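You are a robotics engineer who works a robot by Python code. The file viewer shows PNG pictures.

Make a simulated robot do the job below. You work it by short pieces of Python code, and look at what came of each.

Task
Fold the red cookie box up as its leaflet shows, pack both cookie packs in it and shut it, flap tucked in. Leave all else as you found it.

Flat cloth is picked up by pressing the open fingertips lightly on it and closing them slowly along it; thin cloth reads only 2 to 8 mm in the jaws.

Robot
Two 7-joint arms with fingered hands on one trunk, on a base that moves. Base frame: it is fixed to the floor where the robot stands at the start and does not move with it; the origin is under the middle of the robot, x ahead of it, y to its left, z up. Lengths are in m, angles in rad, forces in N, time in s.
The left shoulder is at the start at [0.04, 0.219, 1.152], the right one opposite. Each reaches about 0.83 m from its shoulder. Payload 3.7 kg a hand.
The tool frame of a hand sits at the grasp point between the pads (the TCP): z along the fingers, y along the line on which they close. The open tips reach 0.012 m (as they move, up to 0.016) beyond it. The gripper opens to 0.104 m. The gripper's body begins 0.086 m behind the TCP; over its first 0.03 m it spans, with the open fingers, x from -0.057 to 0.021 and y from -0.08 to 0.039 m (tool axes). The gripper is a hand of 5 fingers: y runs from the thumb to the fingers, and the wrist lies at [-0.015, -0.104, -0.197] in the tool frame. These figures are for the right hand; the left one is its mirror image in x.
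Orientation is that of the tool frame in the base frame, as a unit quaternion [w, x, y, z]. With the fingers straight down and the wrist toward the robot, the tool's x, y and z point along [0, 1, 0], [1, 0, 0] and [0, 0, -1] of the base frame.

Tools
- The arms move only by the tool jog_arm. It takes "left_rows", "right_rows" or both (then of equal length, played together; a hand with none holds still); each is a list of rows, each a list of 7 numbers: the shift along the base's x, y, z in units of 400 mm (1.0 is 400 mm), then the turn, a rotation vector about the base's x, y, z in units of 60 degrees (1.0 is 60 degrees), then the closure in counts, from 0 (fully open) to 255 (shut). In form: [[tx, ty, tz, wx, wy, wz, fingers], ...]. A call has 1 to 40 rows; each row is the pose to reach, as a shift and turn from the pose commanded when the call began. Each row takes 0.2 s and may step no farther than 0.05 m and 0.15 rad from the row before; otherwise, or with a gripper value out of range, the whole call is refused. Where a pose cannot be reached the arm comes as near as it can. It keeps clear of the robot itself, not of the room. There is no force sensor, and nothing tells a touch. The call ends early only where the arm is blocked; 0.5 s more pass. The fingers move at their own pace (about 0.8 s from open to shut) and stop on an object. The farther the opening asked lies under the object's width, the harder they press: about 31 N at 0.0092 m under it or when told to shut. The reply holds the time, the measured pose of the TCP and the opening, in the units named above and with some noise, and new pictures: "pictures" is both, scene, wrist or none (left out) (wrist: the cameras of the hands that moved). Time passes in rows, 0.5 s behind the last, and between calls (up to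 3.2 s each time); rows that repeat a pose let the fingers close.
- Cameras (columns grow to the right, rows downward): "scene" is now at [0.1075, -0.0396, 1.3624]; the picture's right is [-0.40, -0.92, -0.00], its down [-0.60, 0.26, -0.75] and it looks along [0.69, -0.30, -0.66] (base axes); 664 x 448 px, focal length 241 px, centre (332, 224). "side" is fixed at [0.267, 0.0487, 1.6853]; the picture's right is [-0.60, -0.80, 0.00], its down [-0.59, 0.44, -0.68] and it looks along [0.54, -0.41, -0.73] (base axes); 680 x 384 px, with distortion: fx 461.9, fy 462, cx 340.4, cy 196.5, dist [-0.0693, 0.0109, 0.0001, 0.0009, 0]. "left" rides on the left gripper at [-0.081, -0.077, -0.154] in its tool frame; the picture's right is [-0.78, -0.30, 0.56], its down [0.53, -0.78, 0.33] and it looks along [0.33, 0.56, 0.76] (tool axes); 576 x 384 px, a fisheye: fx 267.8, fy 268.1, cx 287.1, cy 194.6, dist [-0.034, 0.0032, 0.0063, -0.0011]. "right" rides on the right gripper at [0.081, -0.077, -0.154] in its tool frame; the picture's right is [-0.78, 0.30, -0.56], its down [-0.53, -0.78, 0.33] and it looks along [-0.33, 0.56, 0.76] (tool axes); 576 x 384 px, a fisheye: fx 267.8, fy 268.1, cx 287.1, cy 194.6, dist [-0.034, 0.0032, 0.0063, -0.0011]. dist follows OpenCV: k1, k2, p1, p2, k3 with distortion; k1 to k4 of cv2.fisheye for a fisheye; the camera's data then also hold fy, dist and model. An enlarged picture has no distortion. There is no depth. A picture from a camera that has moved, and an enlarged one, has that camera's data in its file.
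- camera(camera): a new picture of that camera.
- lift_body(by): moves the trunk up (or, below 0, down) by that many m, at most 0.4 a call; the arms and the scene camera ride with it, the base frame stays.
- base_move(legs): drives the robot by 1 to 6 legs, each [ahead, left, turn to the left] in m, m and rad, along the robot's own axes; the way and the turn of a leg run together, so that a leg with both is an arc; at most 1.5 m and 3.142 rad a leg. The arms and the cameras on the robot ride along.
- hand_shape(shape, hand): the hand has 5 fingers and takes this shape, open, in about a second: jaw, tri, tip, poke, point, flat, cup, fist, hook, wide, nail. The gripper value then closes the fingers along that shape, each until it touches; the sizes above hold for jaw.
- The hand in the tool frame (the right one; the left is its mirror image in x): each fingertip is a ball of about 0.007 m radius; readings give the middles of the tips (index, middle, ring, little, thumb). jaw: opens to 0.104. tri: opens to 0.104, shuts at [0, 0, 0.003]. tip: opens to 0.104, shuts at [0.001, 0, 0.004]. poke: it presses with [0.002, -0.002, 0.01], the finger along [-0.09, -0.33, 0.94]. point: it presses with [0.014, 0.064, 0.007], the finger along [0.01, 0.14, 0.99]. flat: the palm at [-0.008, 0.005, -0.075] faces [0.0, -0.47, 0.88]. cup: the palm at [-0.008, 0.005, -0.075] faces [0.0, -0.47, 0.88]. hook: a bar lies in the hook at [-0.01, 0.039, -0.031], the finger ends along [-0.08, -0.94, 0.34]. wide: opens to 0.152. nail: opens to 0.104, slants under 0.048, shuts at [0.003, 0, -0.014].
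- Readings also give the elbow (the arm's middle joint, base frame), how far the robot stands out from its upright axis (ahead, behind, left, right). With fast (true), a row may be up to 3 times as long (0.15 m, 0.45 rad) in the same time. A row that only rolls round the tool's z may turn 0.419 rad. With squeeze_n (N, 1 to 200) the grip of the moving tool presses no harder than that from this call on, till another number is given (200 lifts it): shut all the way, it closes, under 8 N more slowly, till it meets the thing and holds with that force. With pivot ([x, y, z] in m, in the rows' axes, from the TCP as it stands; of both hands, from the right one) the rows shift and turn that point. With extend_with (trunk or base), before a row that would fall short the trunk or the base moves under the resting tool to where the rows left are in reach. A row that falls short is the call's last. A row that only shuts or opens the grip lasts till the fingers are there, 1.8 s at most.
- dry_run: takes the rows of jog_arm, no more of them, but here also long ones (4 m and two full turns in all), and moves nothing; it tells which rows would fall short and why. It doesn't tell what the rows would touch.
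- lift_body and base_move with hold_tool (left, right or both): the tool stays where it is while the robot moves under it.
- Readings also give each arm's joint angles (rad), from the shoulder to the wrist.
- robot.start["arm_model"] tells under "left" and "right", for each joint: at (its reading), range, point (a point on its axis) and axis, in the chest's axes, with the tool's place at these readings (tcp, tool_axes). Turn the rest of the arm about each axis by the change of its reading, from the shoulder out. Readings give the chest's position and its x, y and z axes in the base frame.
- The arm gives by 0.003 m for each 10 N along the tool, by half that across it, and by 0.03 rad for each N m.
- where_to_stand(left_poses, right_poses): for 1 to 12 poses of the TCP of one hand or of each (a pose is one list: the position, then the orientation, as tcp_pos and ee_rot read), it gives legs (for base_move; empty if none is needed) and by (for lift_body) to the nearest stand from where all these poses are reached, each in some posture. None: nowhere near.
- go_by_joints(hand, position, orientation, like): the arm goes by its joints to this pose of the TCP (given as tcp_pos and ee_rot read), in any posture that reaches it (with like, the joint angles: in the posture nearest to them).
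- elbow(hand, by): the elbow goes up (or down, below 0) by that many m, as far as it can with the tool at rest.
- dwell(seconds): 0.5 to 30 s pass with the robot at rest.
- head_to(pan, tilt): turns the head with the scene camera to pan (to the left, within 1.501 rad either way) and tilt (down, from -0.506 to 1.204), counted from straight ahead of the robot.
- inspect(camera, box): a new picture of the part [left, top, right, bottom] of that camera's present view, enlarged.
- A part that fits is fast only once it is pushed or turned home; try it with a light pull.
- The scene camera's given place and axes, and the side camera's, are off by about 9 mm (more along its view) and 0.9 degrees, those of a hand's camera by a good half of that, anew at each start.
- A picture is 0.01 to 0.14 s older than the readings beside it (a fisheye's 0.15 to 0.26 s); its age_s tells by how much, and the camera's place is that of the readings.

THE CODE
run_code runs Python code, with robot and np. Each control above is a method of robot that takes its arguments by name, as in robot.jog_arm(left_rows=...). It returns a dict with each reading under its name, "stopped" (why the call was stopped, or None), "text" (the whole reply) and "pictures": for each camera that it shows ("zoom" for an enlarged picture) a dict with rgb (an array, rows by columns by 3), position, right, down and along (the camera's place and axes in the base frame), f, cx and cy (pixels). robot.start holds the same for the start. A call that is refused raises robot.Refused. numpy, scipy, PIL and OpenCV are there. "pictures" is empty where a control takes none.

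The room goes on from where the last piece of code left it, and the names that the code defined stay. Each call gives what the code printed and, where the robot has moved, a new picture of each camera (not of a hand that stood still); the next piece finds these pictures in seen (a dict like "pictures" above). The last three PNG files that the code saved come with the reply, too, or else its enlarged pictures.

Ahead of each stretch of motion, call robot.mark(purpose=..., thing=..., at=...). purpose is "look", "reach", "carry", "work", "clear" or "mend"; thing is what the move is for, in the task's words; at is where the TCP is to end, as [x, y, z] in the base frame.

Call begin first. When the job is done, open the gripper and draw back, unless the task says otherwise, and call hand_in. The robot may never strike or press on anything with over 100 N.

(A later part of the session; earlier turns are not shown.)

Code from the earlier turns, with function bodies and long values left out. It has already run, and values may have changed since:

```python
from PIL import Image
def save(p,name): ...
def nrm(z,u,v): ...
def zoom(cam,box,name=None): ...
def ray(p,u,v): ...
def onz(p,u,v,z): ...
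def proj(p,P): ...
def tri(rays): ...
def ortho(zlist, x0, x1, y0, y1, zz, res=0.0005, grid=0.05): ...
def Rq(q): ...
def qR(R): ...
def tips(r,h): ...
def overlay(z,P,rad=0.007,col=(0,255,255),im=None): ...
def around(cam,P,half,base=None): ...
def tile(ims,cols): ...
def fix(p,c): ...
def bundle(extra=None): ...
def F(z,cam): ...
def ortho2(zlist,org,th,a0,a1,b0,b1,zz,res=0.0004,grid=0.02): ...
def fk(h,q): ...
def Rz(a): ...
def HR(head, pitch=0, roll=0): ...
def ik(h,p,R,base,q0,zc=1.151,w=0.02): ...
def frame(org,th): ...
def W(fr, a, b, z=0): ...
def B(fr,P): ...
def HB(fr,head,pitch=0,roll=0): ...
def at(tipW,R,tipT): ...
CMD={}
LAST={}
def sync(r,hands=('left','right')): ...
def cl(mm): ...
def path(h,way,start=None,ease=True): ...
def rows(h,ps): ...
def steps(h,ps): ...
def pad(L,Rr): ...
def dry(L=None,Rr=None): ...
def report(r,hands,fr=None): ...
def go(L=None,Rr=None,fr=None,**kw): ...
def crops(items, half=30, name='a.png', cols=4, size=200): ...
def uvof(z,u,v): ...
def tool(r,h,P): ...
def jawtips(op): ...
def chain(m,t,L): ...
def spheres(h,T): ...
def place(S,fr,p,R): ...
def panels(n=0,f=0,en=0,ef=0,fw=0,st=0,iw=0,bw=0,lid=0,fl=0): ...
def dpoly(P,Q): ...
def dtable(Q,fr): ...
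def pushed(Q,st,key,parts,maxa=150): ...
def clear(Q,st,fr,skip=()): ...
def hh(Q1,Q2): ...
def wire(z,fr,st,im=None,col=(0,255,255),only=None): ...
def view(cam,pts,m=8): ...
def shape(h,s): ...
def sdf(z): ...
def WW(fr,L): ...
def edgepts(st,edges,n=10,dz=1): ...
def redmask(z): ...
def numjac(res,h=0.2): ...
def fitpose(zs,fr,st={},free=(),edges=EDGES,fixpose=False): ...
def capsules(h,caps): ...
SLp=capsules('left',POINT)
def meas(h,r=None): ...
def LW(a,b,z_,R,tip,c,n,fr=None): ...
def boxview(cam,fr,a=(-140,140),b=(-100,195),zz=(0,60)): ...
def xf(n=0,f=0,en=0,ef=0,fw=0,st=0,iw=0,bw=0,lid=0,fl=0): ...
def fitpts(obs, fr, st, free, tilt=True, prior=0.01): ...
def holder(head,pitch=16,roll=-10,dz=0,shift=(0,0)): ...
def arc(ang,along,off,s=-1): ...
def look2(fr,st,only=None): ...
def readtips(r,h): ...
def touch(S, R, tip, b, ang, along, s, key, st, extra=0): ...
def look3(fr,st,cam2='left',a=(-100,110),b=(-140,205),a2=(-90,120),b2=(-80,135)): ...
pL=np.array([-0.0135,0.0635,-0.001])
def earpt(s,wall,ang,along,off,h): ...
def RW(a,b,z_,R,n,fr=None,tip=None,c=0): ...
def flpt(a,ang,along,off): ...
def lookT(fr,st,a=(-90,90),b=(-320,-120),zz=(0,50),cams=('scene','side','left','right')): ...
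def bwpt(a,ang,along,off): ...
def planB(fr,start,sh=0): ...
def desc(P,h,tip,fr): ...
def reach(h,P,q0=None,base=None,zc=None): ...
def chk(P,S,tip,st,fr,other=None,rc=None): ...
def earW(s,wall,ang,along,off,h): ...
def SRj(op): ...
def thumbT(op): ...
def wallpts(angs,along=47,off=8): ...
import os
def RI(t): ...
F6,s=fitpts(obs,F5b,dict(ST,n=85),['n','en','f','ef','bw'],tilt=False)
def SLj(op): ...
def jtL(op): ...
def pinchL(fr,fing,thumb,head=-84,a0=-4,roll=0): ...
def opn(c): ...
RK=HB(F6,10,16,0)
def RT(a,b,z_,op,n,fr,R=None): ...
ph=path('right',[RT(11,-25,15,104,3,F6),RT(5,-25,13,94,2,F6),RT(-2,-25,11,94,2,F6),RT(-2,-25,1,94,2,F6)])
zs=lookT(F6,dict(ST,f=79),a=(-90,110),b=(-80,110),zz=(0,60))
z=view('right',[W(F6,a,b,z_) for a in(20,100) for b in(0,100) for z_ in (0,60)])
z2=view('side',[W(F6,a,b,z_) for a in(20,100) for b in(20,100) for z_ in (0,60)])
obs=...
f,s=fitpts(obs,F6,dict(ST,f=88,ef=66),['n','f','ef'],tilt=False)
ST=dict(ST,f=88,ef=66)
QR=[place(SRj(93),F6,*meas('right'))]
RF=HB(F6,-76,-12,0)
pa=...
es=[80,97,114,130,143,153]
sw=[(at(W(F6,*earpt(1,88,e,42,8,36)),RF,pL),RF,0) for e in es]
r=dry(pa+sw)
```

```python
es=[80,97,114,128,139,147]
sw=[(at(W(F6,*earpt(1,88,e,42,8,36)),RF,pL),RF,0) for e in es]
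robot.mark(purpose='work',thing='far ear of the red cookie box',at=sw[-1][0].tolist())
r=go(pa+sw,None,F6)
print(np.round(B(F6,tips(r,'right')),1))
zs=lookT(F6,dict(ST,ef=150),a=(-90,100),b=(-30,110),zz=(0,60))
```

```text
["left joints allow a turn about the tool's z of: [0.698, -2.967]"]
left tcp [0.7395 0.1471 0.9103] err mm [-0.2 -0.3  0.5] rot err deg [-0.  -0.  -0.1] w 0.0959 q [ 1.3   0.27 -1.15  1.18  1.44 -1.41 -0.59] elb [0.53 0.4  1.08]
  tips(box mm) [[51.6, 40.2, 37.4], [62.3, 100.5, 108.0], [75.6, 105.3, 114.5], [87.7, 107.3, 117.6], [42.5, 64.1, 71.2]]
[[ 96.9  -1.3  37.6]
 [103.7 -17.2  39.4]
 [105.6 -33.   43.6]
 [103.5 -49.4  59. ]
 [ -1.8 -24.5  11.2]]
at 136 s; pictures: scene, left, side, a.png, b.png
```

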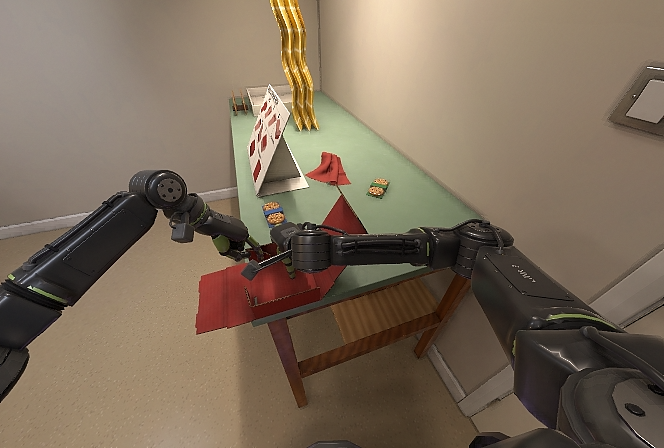

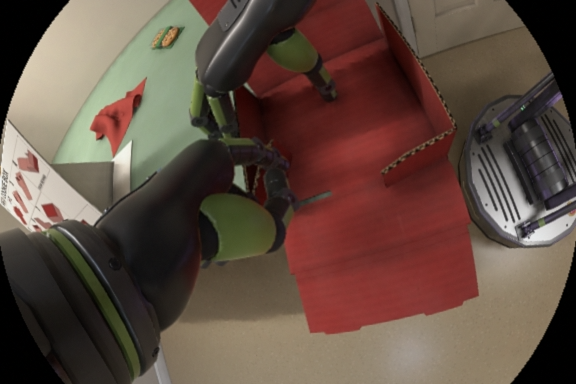

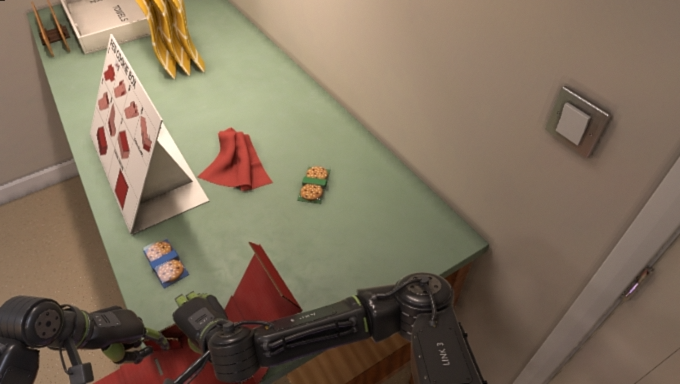

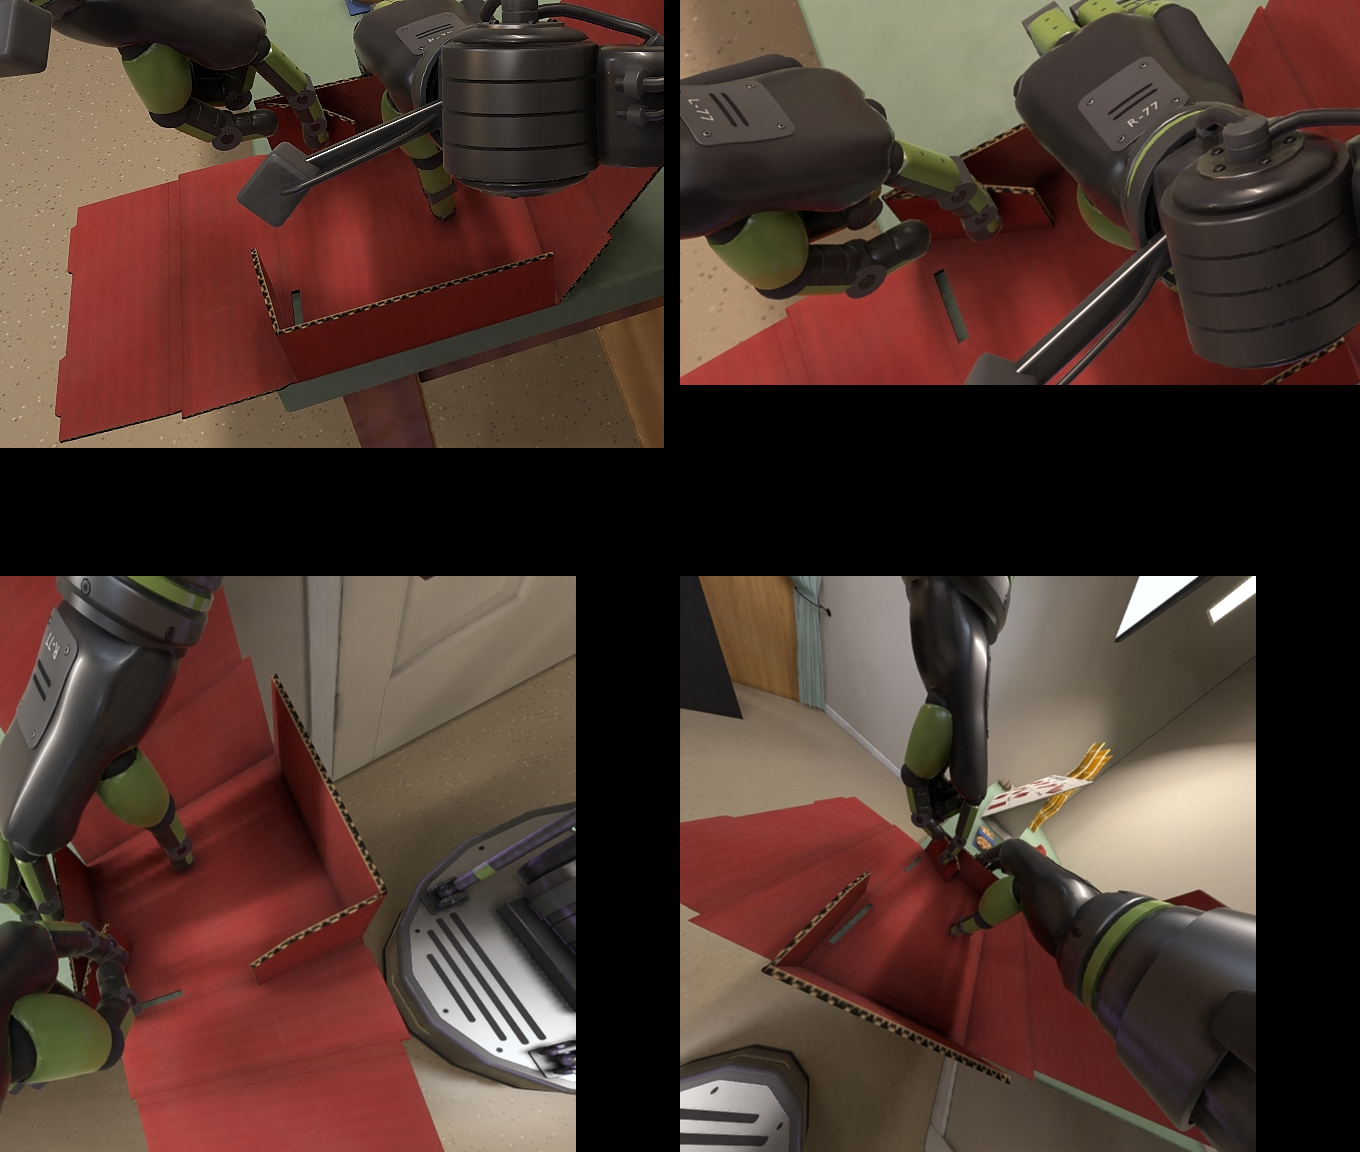

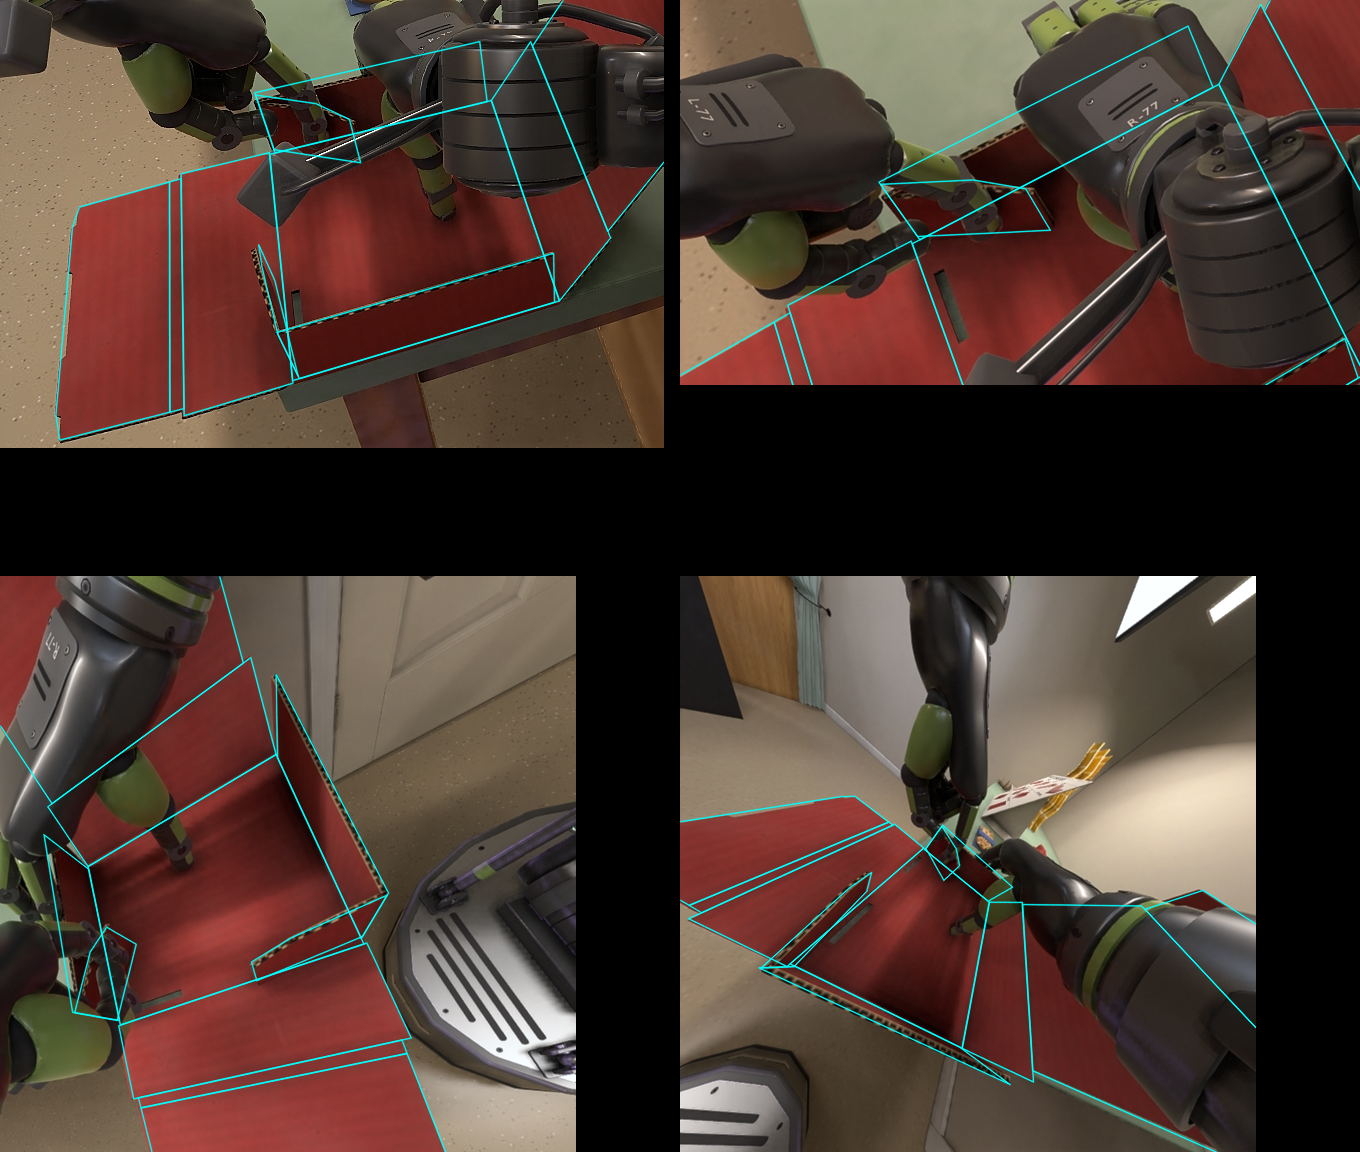

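```python
obs=[(zs['side'],(206,197),'f',(137,70)),(zs['side'],(353,192),'ef',(125,130)),(zs['side'],(374,226),'ef',(84.8,130)),(zs['scene'],(256,103),'f',(137,70)),(zs['scene'],(356,122),'ef',(125,130)),
(zs['left'],(58,274),'f',(137,-72)),(zs['scene'],(279,331),'n',(-137,70)),(zs['scene'],(552,254),'n',(-137,-72)),(zs['scene'],(182,418),'fw',(-83,128.5)),(zs['scene'],(178,174),'fw',(83,128.5)),
(zs['left'],(385,316),'n',(-137,70)),(zs['left'],(275,101),'n',(-137,-72)),(zs['left'],(409,461),'fw',(-83,128.5)),(zs['left'],(132,521),'fw',(83,128.5)),(zs['right'],(83,394),'n',(-137,70)),(zs['right'],(329,506),'n',(-137,-72)),(zs['left'],(251,389),'en',(-125,130))]
F7,s=fitpts(obs,F6,dict(ST,f=93,ef=152),['n','en','f','ef'],tilt=False)
r=LAST['r']; print(r['right_fingertips'],r['right_width'],CMD['right'][2],opn(CMD['right'][2]))
z=view('left',[W(F6,a,b,z_) for a in(40,110) for b in(-70,70) for z_ in (0,70)]);z2=view('side',[W(F6,a,b,z_) for a in(40,100) for b in(0,80) for z_ in (0,60)])
Image.fromarray(tile([z['rgb'],wire(z,F7,s),z2['rgb'],wire(z2,F7,s)],2)).save('a.png'); os.remove('b.png')
```

```text
shift [ 0.1 -0.  -0. ] rot [ 0.  -0.   0.1] yaw -4.8 table frame [ 81.4 -82.8] {'n': 85.3, 'en': 82.4, 'f': 96.2, 'ef': 155.0} res [ 0.9  0.4  1.4  1.   1.5 14.8  1.   1.2  1.4  1.4  0.7  1.2  0.7  1.3  1.7  0.5  0.5]
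[[0.0054, 0.05, 0.0047], [-0.0115, 0.0542, 0.004], [-0.0274, 0.0545, -0.0004], [-0.0431, 0.0539, -0.0166], [-0.0001, -0.0547, 0.0027]] 0.0946 24.519230769230766 94.0
at 136 s; pictures: a.png
```

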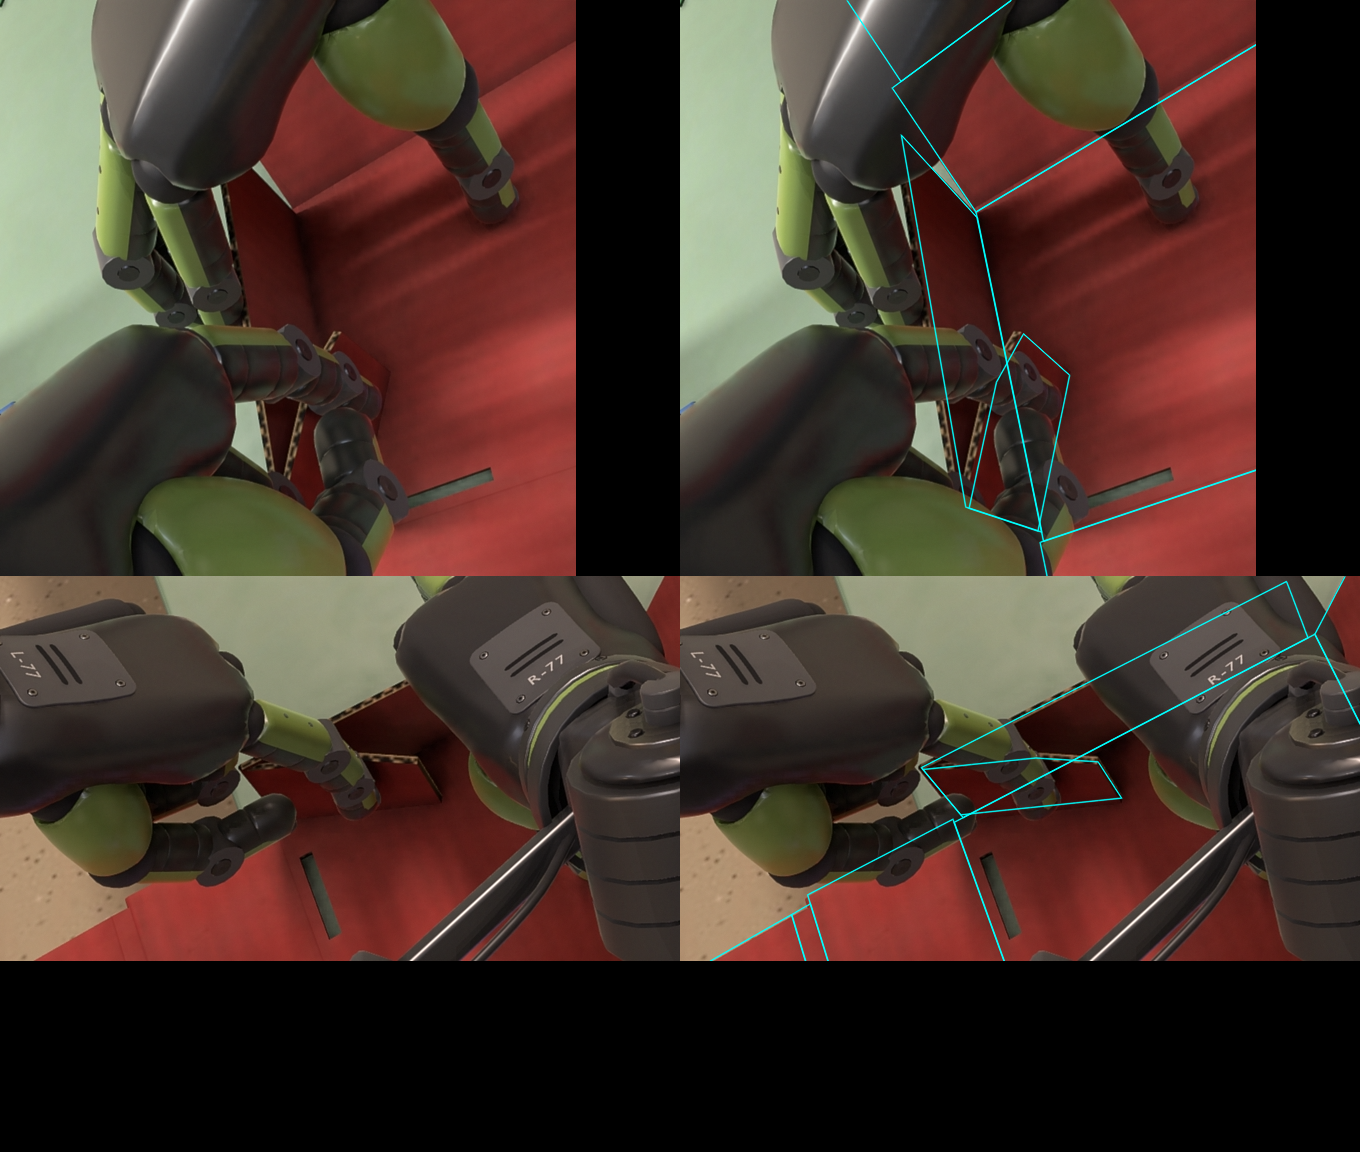

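```python
ph=[RT(-2,-25,1,op,1,F6)[:3] for op in (97.5,101,101)]
robot.mark(purpose='work',thing='far side wall of the red cookie box',at=ph[-1][0].tolist())
r=go(None,ph,F6)
print(r['right_fingertips'])
z=view('left',[W(F6,a,b,z_) for a in(40,110) for b in(-70,70) for z_ in (0,70)]);z2=view('side',[W(F6,a,b,z_) for a in(40,100) for b in(0,80) for z_ in (0,60)])
s=dict(ST,f=89,ef=152)
Image.fromarray(tile([z['rgb'],wire(z,F7,s),z2['rgb'],wire(z2,F7,s)],2)).save('a.png')
```

```text
["right joints allow a turn about the tool's z of: [1.92, -3.84]"]
right tcp [0.7282 0.0296 0.8884] err mm [-2.4  0.1  9.4] rot err deg [0.2 0.4 0.3] w 0.0944 q [ 1.11  0.65 -1.35  1.96  0.35 -1.3   1.26] elb [ 0.47 -0.27  1.04]
  tips(box mm) [[104.6, 0.0, 41.2], [108.5, -16.4, 40.5], [109.5, -32.0, 44.9], [102.9, -48.5, 59.1], [-2.3, -24.7, 11.9]]
[[0.0056, 0.0579, 0.0033], [-0.0113, 0.0585, 0.0042], [-0.0268, 0.058, -0.0006], [-0.0418, 0.0528, -0.0169], [0.0002, -0.0556, 0.002]]
at 138 s; pictures: scene, right, left, side, a.png
```

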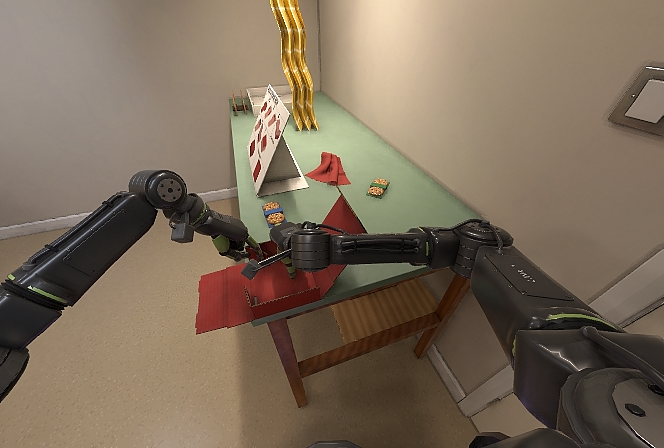

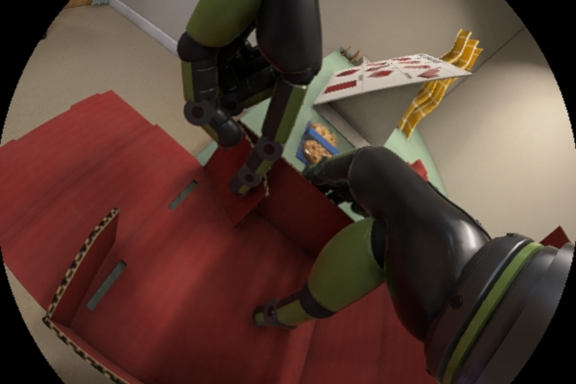

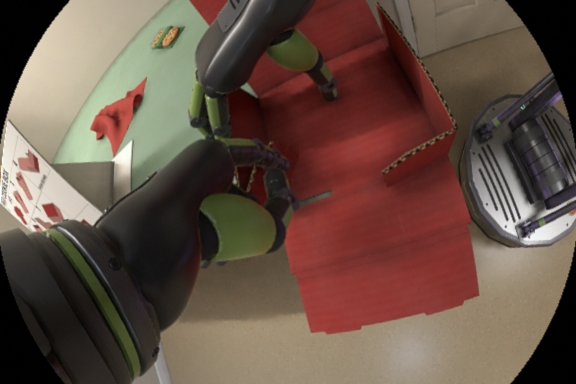

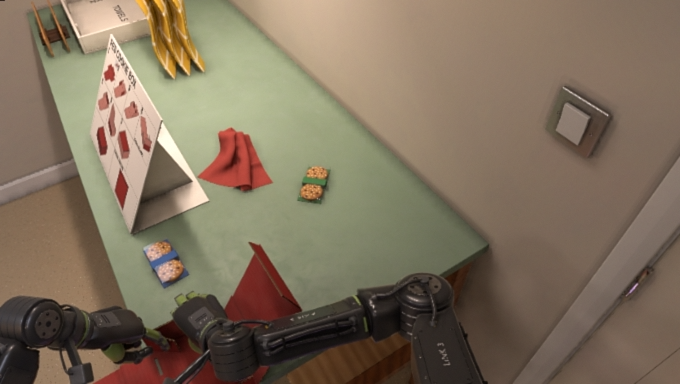

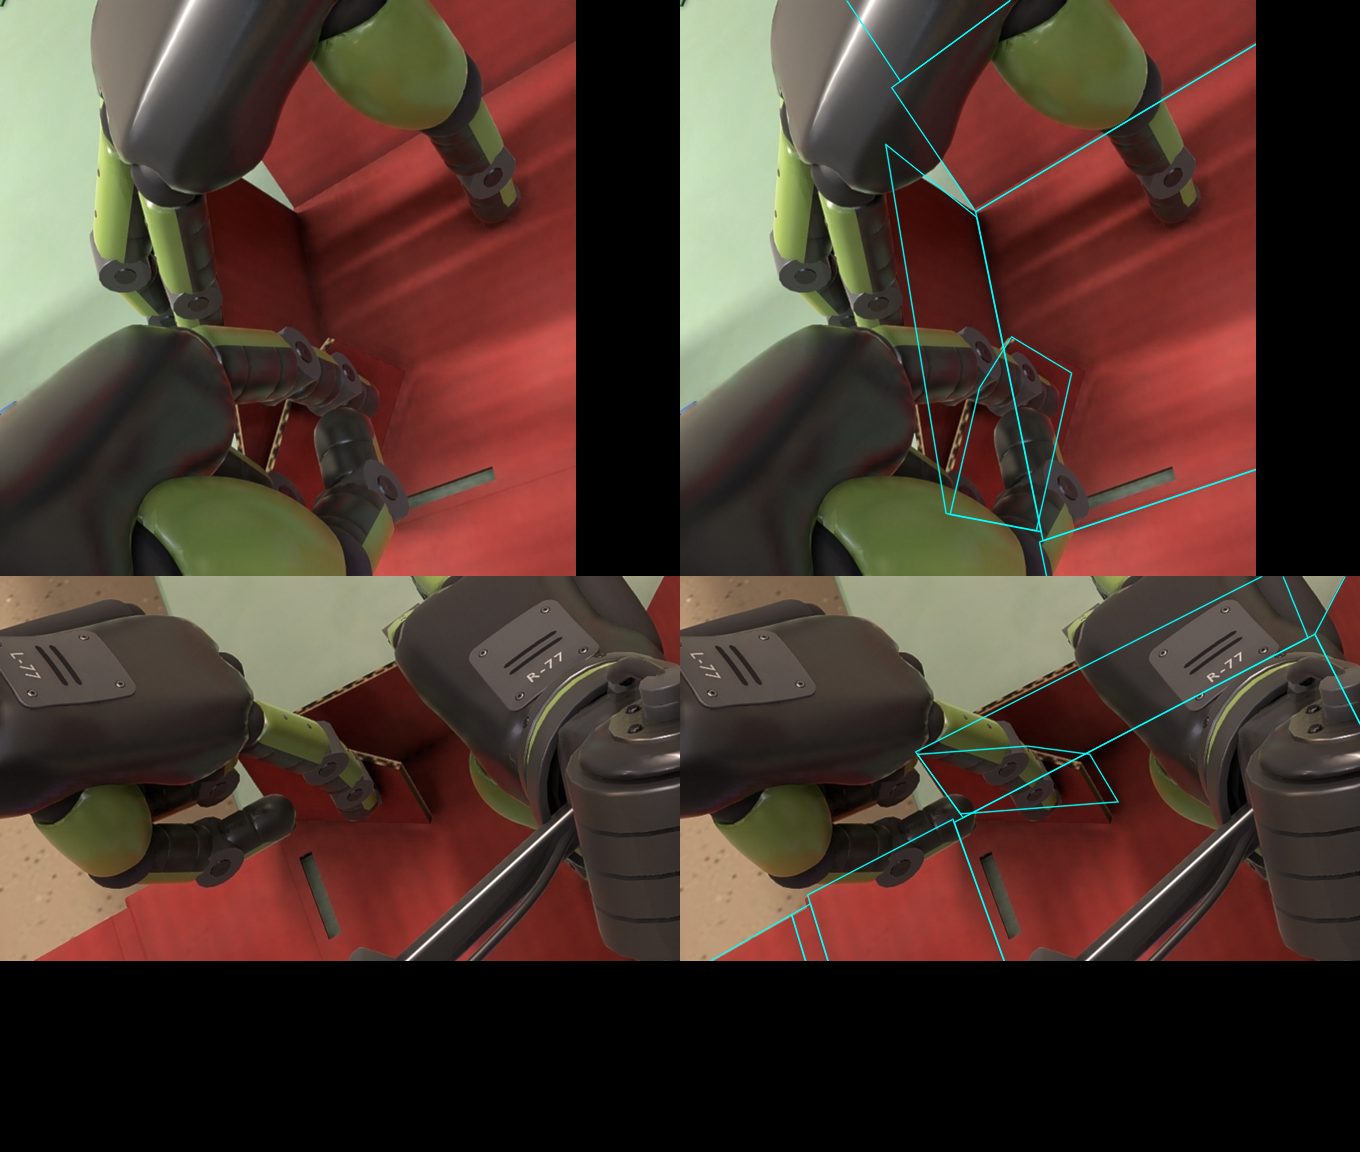

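```python
from scipy.optimize import minimize
def chain2(t):
    a=np.radians(np.cumsum(t)); H0=np.array([73.5,1.15]); u=np.stack([np.cos(a),np.sin(a)],1)
    H1=H0+55*u[0];H2=H1+7*u[1];E=H2+53*u[2]; return np.array([H0,H1,H2,E]),u
def sd(P,A,u,L):
    d=P-A; s=d@u; off=d[0]*u[1]-d[1]*u[0]   # >0 on the outer side
    return s,off
def simroll(seq,t0=(0,0,0),verbose=True,rf=8.2,rt=9.5,st_max=92):
    t=np.array(t0,float); neu=np.zeros(3); out=[]
    for f_,th_ in seq:
        f_=np.array(f_,float);th_=np.array(th_,float); tp=t.copy()
        def En(x):
            e=x-neu; h=np.where(abs(e)<73,0.5*e*e,73*abs(e)-0.5*73*73)
            return (h.sum()+8.5*np.sqrt((x-tp)**2+0.05).sum())/1000
        def con(x):
            H,u=chain2(x); s,o=sd(f_,H[2],u[2],53); s2,o2=sd(th_,H[0],u[0],55)
            return [o-rf,(o2-rt) if s2<62 else 50,91-x[0],st_max-x[1]]
        t=minimize(En,t+1,constraints={'type':'ineq','fun':con},method='SLSQP').x
        e=t-neu; neu=neu+np.sign(e)*np.maximum(abs(e)-73,0)
        H,u=chain2(t); s,o=sd(f_,H[2],u[2],53); s2,o2=sd(th_,H[0],u[0],55)
        out.append(t.copy())
        if verbose: print(np.round(f_),np.round(th_),'ang',np.round(t),'phi',round(t.sum()),'d',round(s),'gap',round(o-rf),'| thumb along',round(s2),'gap',round(o2-rt),'H2',np.round(H[2]))
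    return out
def fp(f_,op,pt):
    D=15+103.5*op/104; return np.array(f_,float),np.array(f_)+D*np.array([np.cos(np.radians(pt)),-np.sin(np.radians(pt))])
K=[((174,-18),104,55),((174,10),104,55),((166,40),100,56),((146,66),88,57),((118,82),74,58),((92,89),62,59),((70,93),57,60),((52,95),54,59)]
seq=[fp(*k) for k in K]+[((38,84),(83.5,37)),((32,69),(83.5,36)),((33,56),(83.5,36)),((37.4,45),(83.5,36)),((45,36.6),(83.5,35)),((51,31),(83.5,32)),((58.3,28),(83.5,29))]
seq2=[]
for i in range(len(seq)-1):
    for s_ in (0,0.5): seq2.append(tuple(np.array(seq[i][j])*(1-s_)+np.array(seq[i+1][j])*s_ for j in (0,1)))
o=simroll(seq2+[seq[-1]])
```

```text
[174. -18.] [ 242. -115.] ang [-0. -0. -0.] phi 0 d 39 gap 11 | thumb along 168 gap 107 H2 [135.   1.]
[174.  -4.] [ 242. -101.] ang [2. 0. 0.] phi 2 d 38 gap 0 | thumb along 165 gap 97 H2 [135.   3.]
[174.  10.] [242. -87.] ang [9. 1. 0.] phi 10 d 38 gap 0 | thumb along 152 gap 105 H2 [135.  11.]
[170.  25.] [236. -71.] ang [17.  3.  1.] phi 21 d 37 gap 0 | thumb along 135 gap 107 H2 [133.  19.]
[166.  40.] [230. -55.] ang [23.  6.  4.] phi 34 d 38 gap 0 | thumb along 122 gap 103 H2 [130.  26.]
[156.  53.] [216. -37.] ang [31.  9.  6.] phi 46 d 35 gap 0 | thumb along 102 gap 97 H2 [126.  34.]
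[146.  66.] [202. -20.] ang [38. 13.  9.] phi 60 d 35 gap 0 | thumb along 88 gap 86 H2 [121.  40.]
[132.  74.] [183.  -7.] ang [46. 15. 11.] phi 72 d 31 gap 0 | thumb along 70 gap 75 H2 [115.  47.]
[118.  82.] [165.   7.] ang [54. 19. 14.] phi 87 d 30 gap 0 | thumb along 59 gap 61 H2 [108.  52.]
[105.  86.] [148.  15.] ang [60. 23. 17.] phi 100 d 29 gap 0 | thumb along 49 gap 48 H2 [102.  56.]
[92. 89.] [132.  23.] ang [63. 29. 23.] phi 115 d 31 gap 0 | thumb along 46 gap 32 H2 [98. 57.]
[81. 91.] [119.  27.] ang [63. 36. 29.] phi 128 d 37 gap 0 | thumb along 43 gap 19 H2 [97. 57.]
[70. 93.] [106.  31.] ang [63. 40. 34.] phi 137 d 44 gap 0 | thumb along 41 gap 6 H2 [97. 57.]
[61. 94.] [97. 33.] ang [68. 40. 33.] phi 141 d 46 gap 0 | thumb along 39 gap 0 H2 [92. 59.]
[52. 95.] [87. 36.] ang [83. 31. 26.] phi 139 d 41 gap 0 | thumb along 36 gap 0 H2 [77. 62.]
[45. 90.] [85. 37.] ang [86. 34. 28.] phi 148 d 39 gap 0 | thumb along 36 gap 0 H2 [74. 62.]
[38. 84.] [84. 37.] ang [89. 37. 31.] phi 157 d 38 gap 0 | thumb along 36 gap 0 H2 [70. 62.]
[35. 76.] [84. 36.] ang [89. 43. 37.] phi 169 d 37 gap 0 | thumb along 35 gap 0 H2 [70. 61.]
[32. 69.] [84. 36.] ang [89. 49. 42.] phi 180 d 37 gap 0 | thumb along 35 gap 0 H2 [69. 61.]
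[32. 62.] [84. 36.] ang [89. 54. 46.] phi 190 d 35 gap 0 | thumb along 35 gap 0 H2 [69. 60.]
[33. 56.] [84. 36.] ang [89. 59. 51.] phi 199 d 35 gap 0 | thumb along 35 gap 0 H2 [68. 60.]
[35. 50.] [84. 36.] ang [89. 64. 56.] phi 209 d 33 gap 0 | thumb along 35 gap 0 H2 [68. 59.]
[37. 45.] [84. 36.] ang [89. 68. 61.] phi 219 d 32 gap 0 | thumb along 35 gap 0 H2 [68. 59.]
[41. 41.] [84. 36.] ang [89. 73. 66.] phi 228 d 31 gap 0 | thumb along 34 gap 0 H2 [68. 58.]
[45. 37.] [84. 35.] ang [89. 83. 66.] phi 238 d 29 gap 0 | thumb along 34 gap 0 H2 [67. 57.]
[48. 34.] [84. 34.] ang [89. 89. 67.] phi 245 d 29 gap 0 | thumb along 33 gap 0 H2 [67. 56.]
[51. 31.] [84. 32.] ang [89. 92. 72.] phi 253 d 29 gap 0 | thumb along 31 gap 0 H2 [67. 56.]
[55. 30.] [84. 30.] ang [89. 92. 79.] phi 260 d 28 gap 0 | thumb along 30 gap 0 H2 [67. 56.]
[58. 28.] [84. 29.] ang [89. 92. 87.] phi 268 d 28 gap 0 | thumb along 28 gap 0 H2 [67. 56.]
at 138 s; pictures: none, as the robot has not moved
```

```python
ST=dict(ST,n=85,en=82.5,f=87,ef=86)
def jawL(fr,f_,op,pt,head=-82,a0=-4):
    R=HB(fr,head,pt,0); T=jtL(op); m=T[1].copy(); m[0]=0
    return at(W(fr,a0,f_[0],f_[1]),R,m/1000),R,cl(op)
K0=jawL(F7,(208,-19),104,55,-76)
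es=[132,114,96,78]
sw=[(at(W(F7,*earpt(1,88,e,42,8,36)),RF,pL),RF,0) for e in es]
po=path('left',[LW(42,108,42,HB(F7,-76,-6,0),pL,0,1,F7),LW(22,165,42,HB(F7,-76,16,0),pL,0,3,F7),LW(-2,208,22,HB(F7,-76,39,0),pL,0,3,F7),(K0[0],K0[1],0,3)],start=sw[-1])
chk(sw+po,SLp,pL,ST,F7,QR,reach('left',sw+po))
Q=place(SLj(104),F7,K0[0],K0[1]); print(clear(Q,ST,F7),np.round(B(F7,K0[0]+jtL(104)@K0[1].T/1000)))
r=dry(sw+po)
```

```text
0 [46 48 38] {'ef': (7, 4)} hh (44, 0, 0) (np.float64(0.0), [1.29, 0.29, -1.15, 1.2, 1.43, -1.41, -0.59])
1 [41 60 38] {'ef': (4, 0)} hh (56, 0, 5) (np.float64(0.0), [1.28, 0.33, -1.15, 1.25, 1.44, -1.42, -0.59])
2 [40 74 38] {'ef': (-8, 0)} hh (69, 0, 5) (np.float64(0.0), [1.28, 0.36, -1.14, 1.26, 1.45, -1.42, -0.6])
3 [43 87 38] {'ef': (3, 0)} hh (81, 0, 5) (np.float64(0.0), [1.28, 0.38, -1.13, 1.25, 1.46, -1.43, -0.63])
4 [ 42 108  42] {} hh (104, 0, 0) (np.float64(0.0), [1.21, 0.47, -1.07, 1.3, 1.52, -1.38, -0.71])
5 [ 38 128  44] {} hh (126, 0, 0) (np.float64(0.0), [1.13, 0.56, -1.0, 1.34, 1.6, -1.32, -0.8])
6 [ 30 148  44] {} hh (148, 0, 7) (np.float64(0.0), [1.03, 0.64, -0.91, 1.36, 1.7, -1.26, -0.92])
7 [ 22 165  42] {} hh (160, 0, 7) (np.float64(0.0), [0.92, 0.69, -0.82, 1.36, 1.81, -1.22, -1.06])
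8 [ 14 182  38] {} hh (172, 0, 7) (np.float64(0.0), [0.81, 0.72, -0.73, 1.32, 1.94, -1.21, -1.22])
9 [  5 199  31] {} hh (186, 0, 7) (np.float64(0.0), [0.71, 0.71, -0.64, 1.25, 2.07, -1.23, -1.4])
10 [ -2 208  22] {} hh (197, 0, 7) (np.float64(0.0), [0.63, 0.68, -0.57, 1.16, 2.17, -1.28, -1.54])
11 [ -9 209   9] {'iw': (12, 0)} hh (204, 0, 7) (np.float64(0.0), [0.58, 0.62, -0.52, 1.05, 2.25, -1.34, -1.68])
12 [-15 208  -5] {'iw': (10, 0)} hh (210, 0, 7) (np.float64(0.0), [0.56, 0.55, -0.48, 0.91, 2.3, -1.42, -1.81])
13 [-18 206 -12] {'iw': (12, 0)} hh (213, 0, 7) (np.float64(0.0), [0.55, 0.51, -0.47, 0.84, 2.33, -1.46, -1.86])
{} [[ -10.  207.  -19.]
 [   7.  211.  -19.]
 [  22.  218.  -17.]
 [  32.  238.   -7.]
 [ -21.  275. -115.]]
left rows 14 max step [0.023 0.14 ]
every row is in reach
left fingertips at the last pose, as now bent (base frame): [[0.68, 0.256, 0.847], [0.689, 0.346, 0.823], [0.702, 0.354, 0.823], [0.714, 0.359, 0.825], [0.67, 0.296, 0.836]]
at 140 s; pictures: scene, side
```

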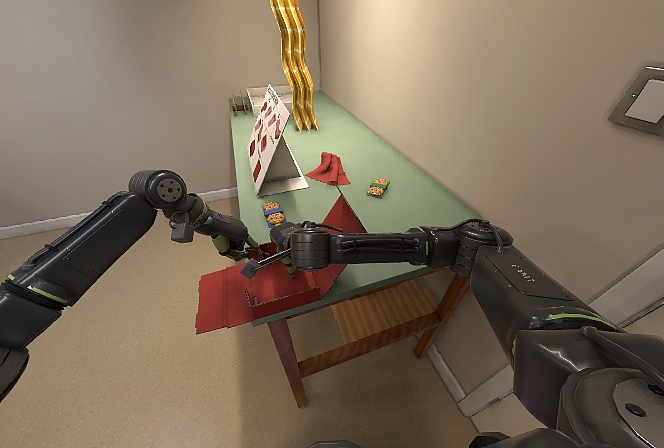

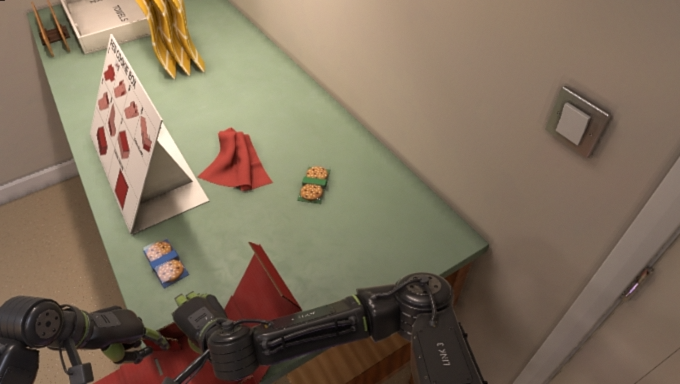

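```python
robot.mark(purpose='reach',thing='front wall and inner wall of the red cookie box',at=K0[0].tolist())
r=go(sw+po,None,F7)
r=shape('left','jaw')
zs=lookT(F7,ST,a=(-90,100),b=(-30,200),zz=(0,60))
print(np.round(B(F7,tips(r,'right')),1))
```

```text
["left joints allow a turn about the tool's z of: [1.222, -1.396]"]
left tcp [0.6872 0.2936 0.7974] err mm [-0.4 -0.1  2.7] rot err deg [-0.2 -0.1  0.2] w 0.0959 q [ 0.55  0.53 -0.49  0.86  2.36 -1.45 -1.87] elb [0.39 0.5  0.92]
  tips(box mm) [[-17.5, 206.3, -10.6], [-15.8, 296.0, -35.7], [-3.7, 305.9, -34.5], [7.6, 311.3, -32.4], [-31.7, 244.9, -21.8]]
jaw None [[-0.0066, 0.0583, 0.0034], [0.0114, 0.0504, 0.0051], [0.0282, 0.0496, 0.0013], [0.0426, 0.0468, -0.0156], [-0.0015, -0.054, 0.0033]] 0.0908
[[ 96.9  -1.   36.4]
 [109.2 -16.1  39.3]
 [110.3 -31.7  43.8]
 [105.9 -49.1  59.6]
 [ -3.2 -25.5  12.5]]
at 146 s; pictures: scene, left, side, a.png, b.png
```

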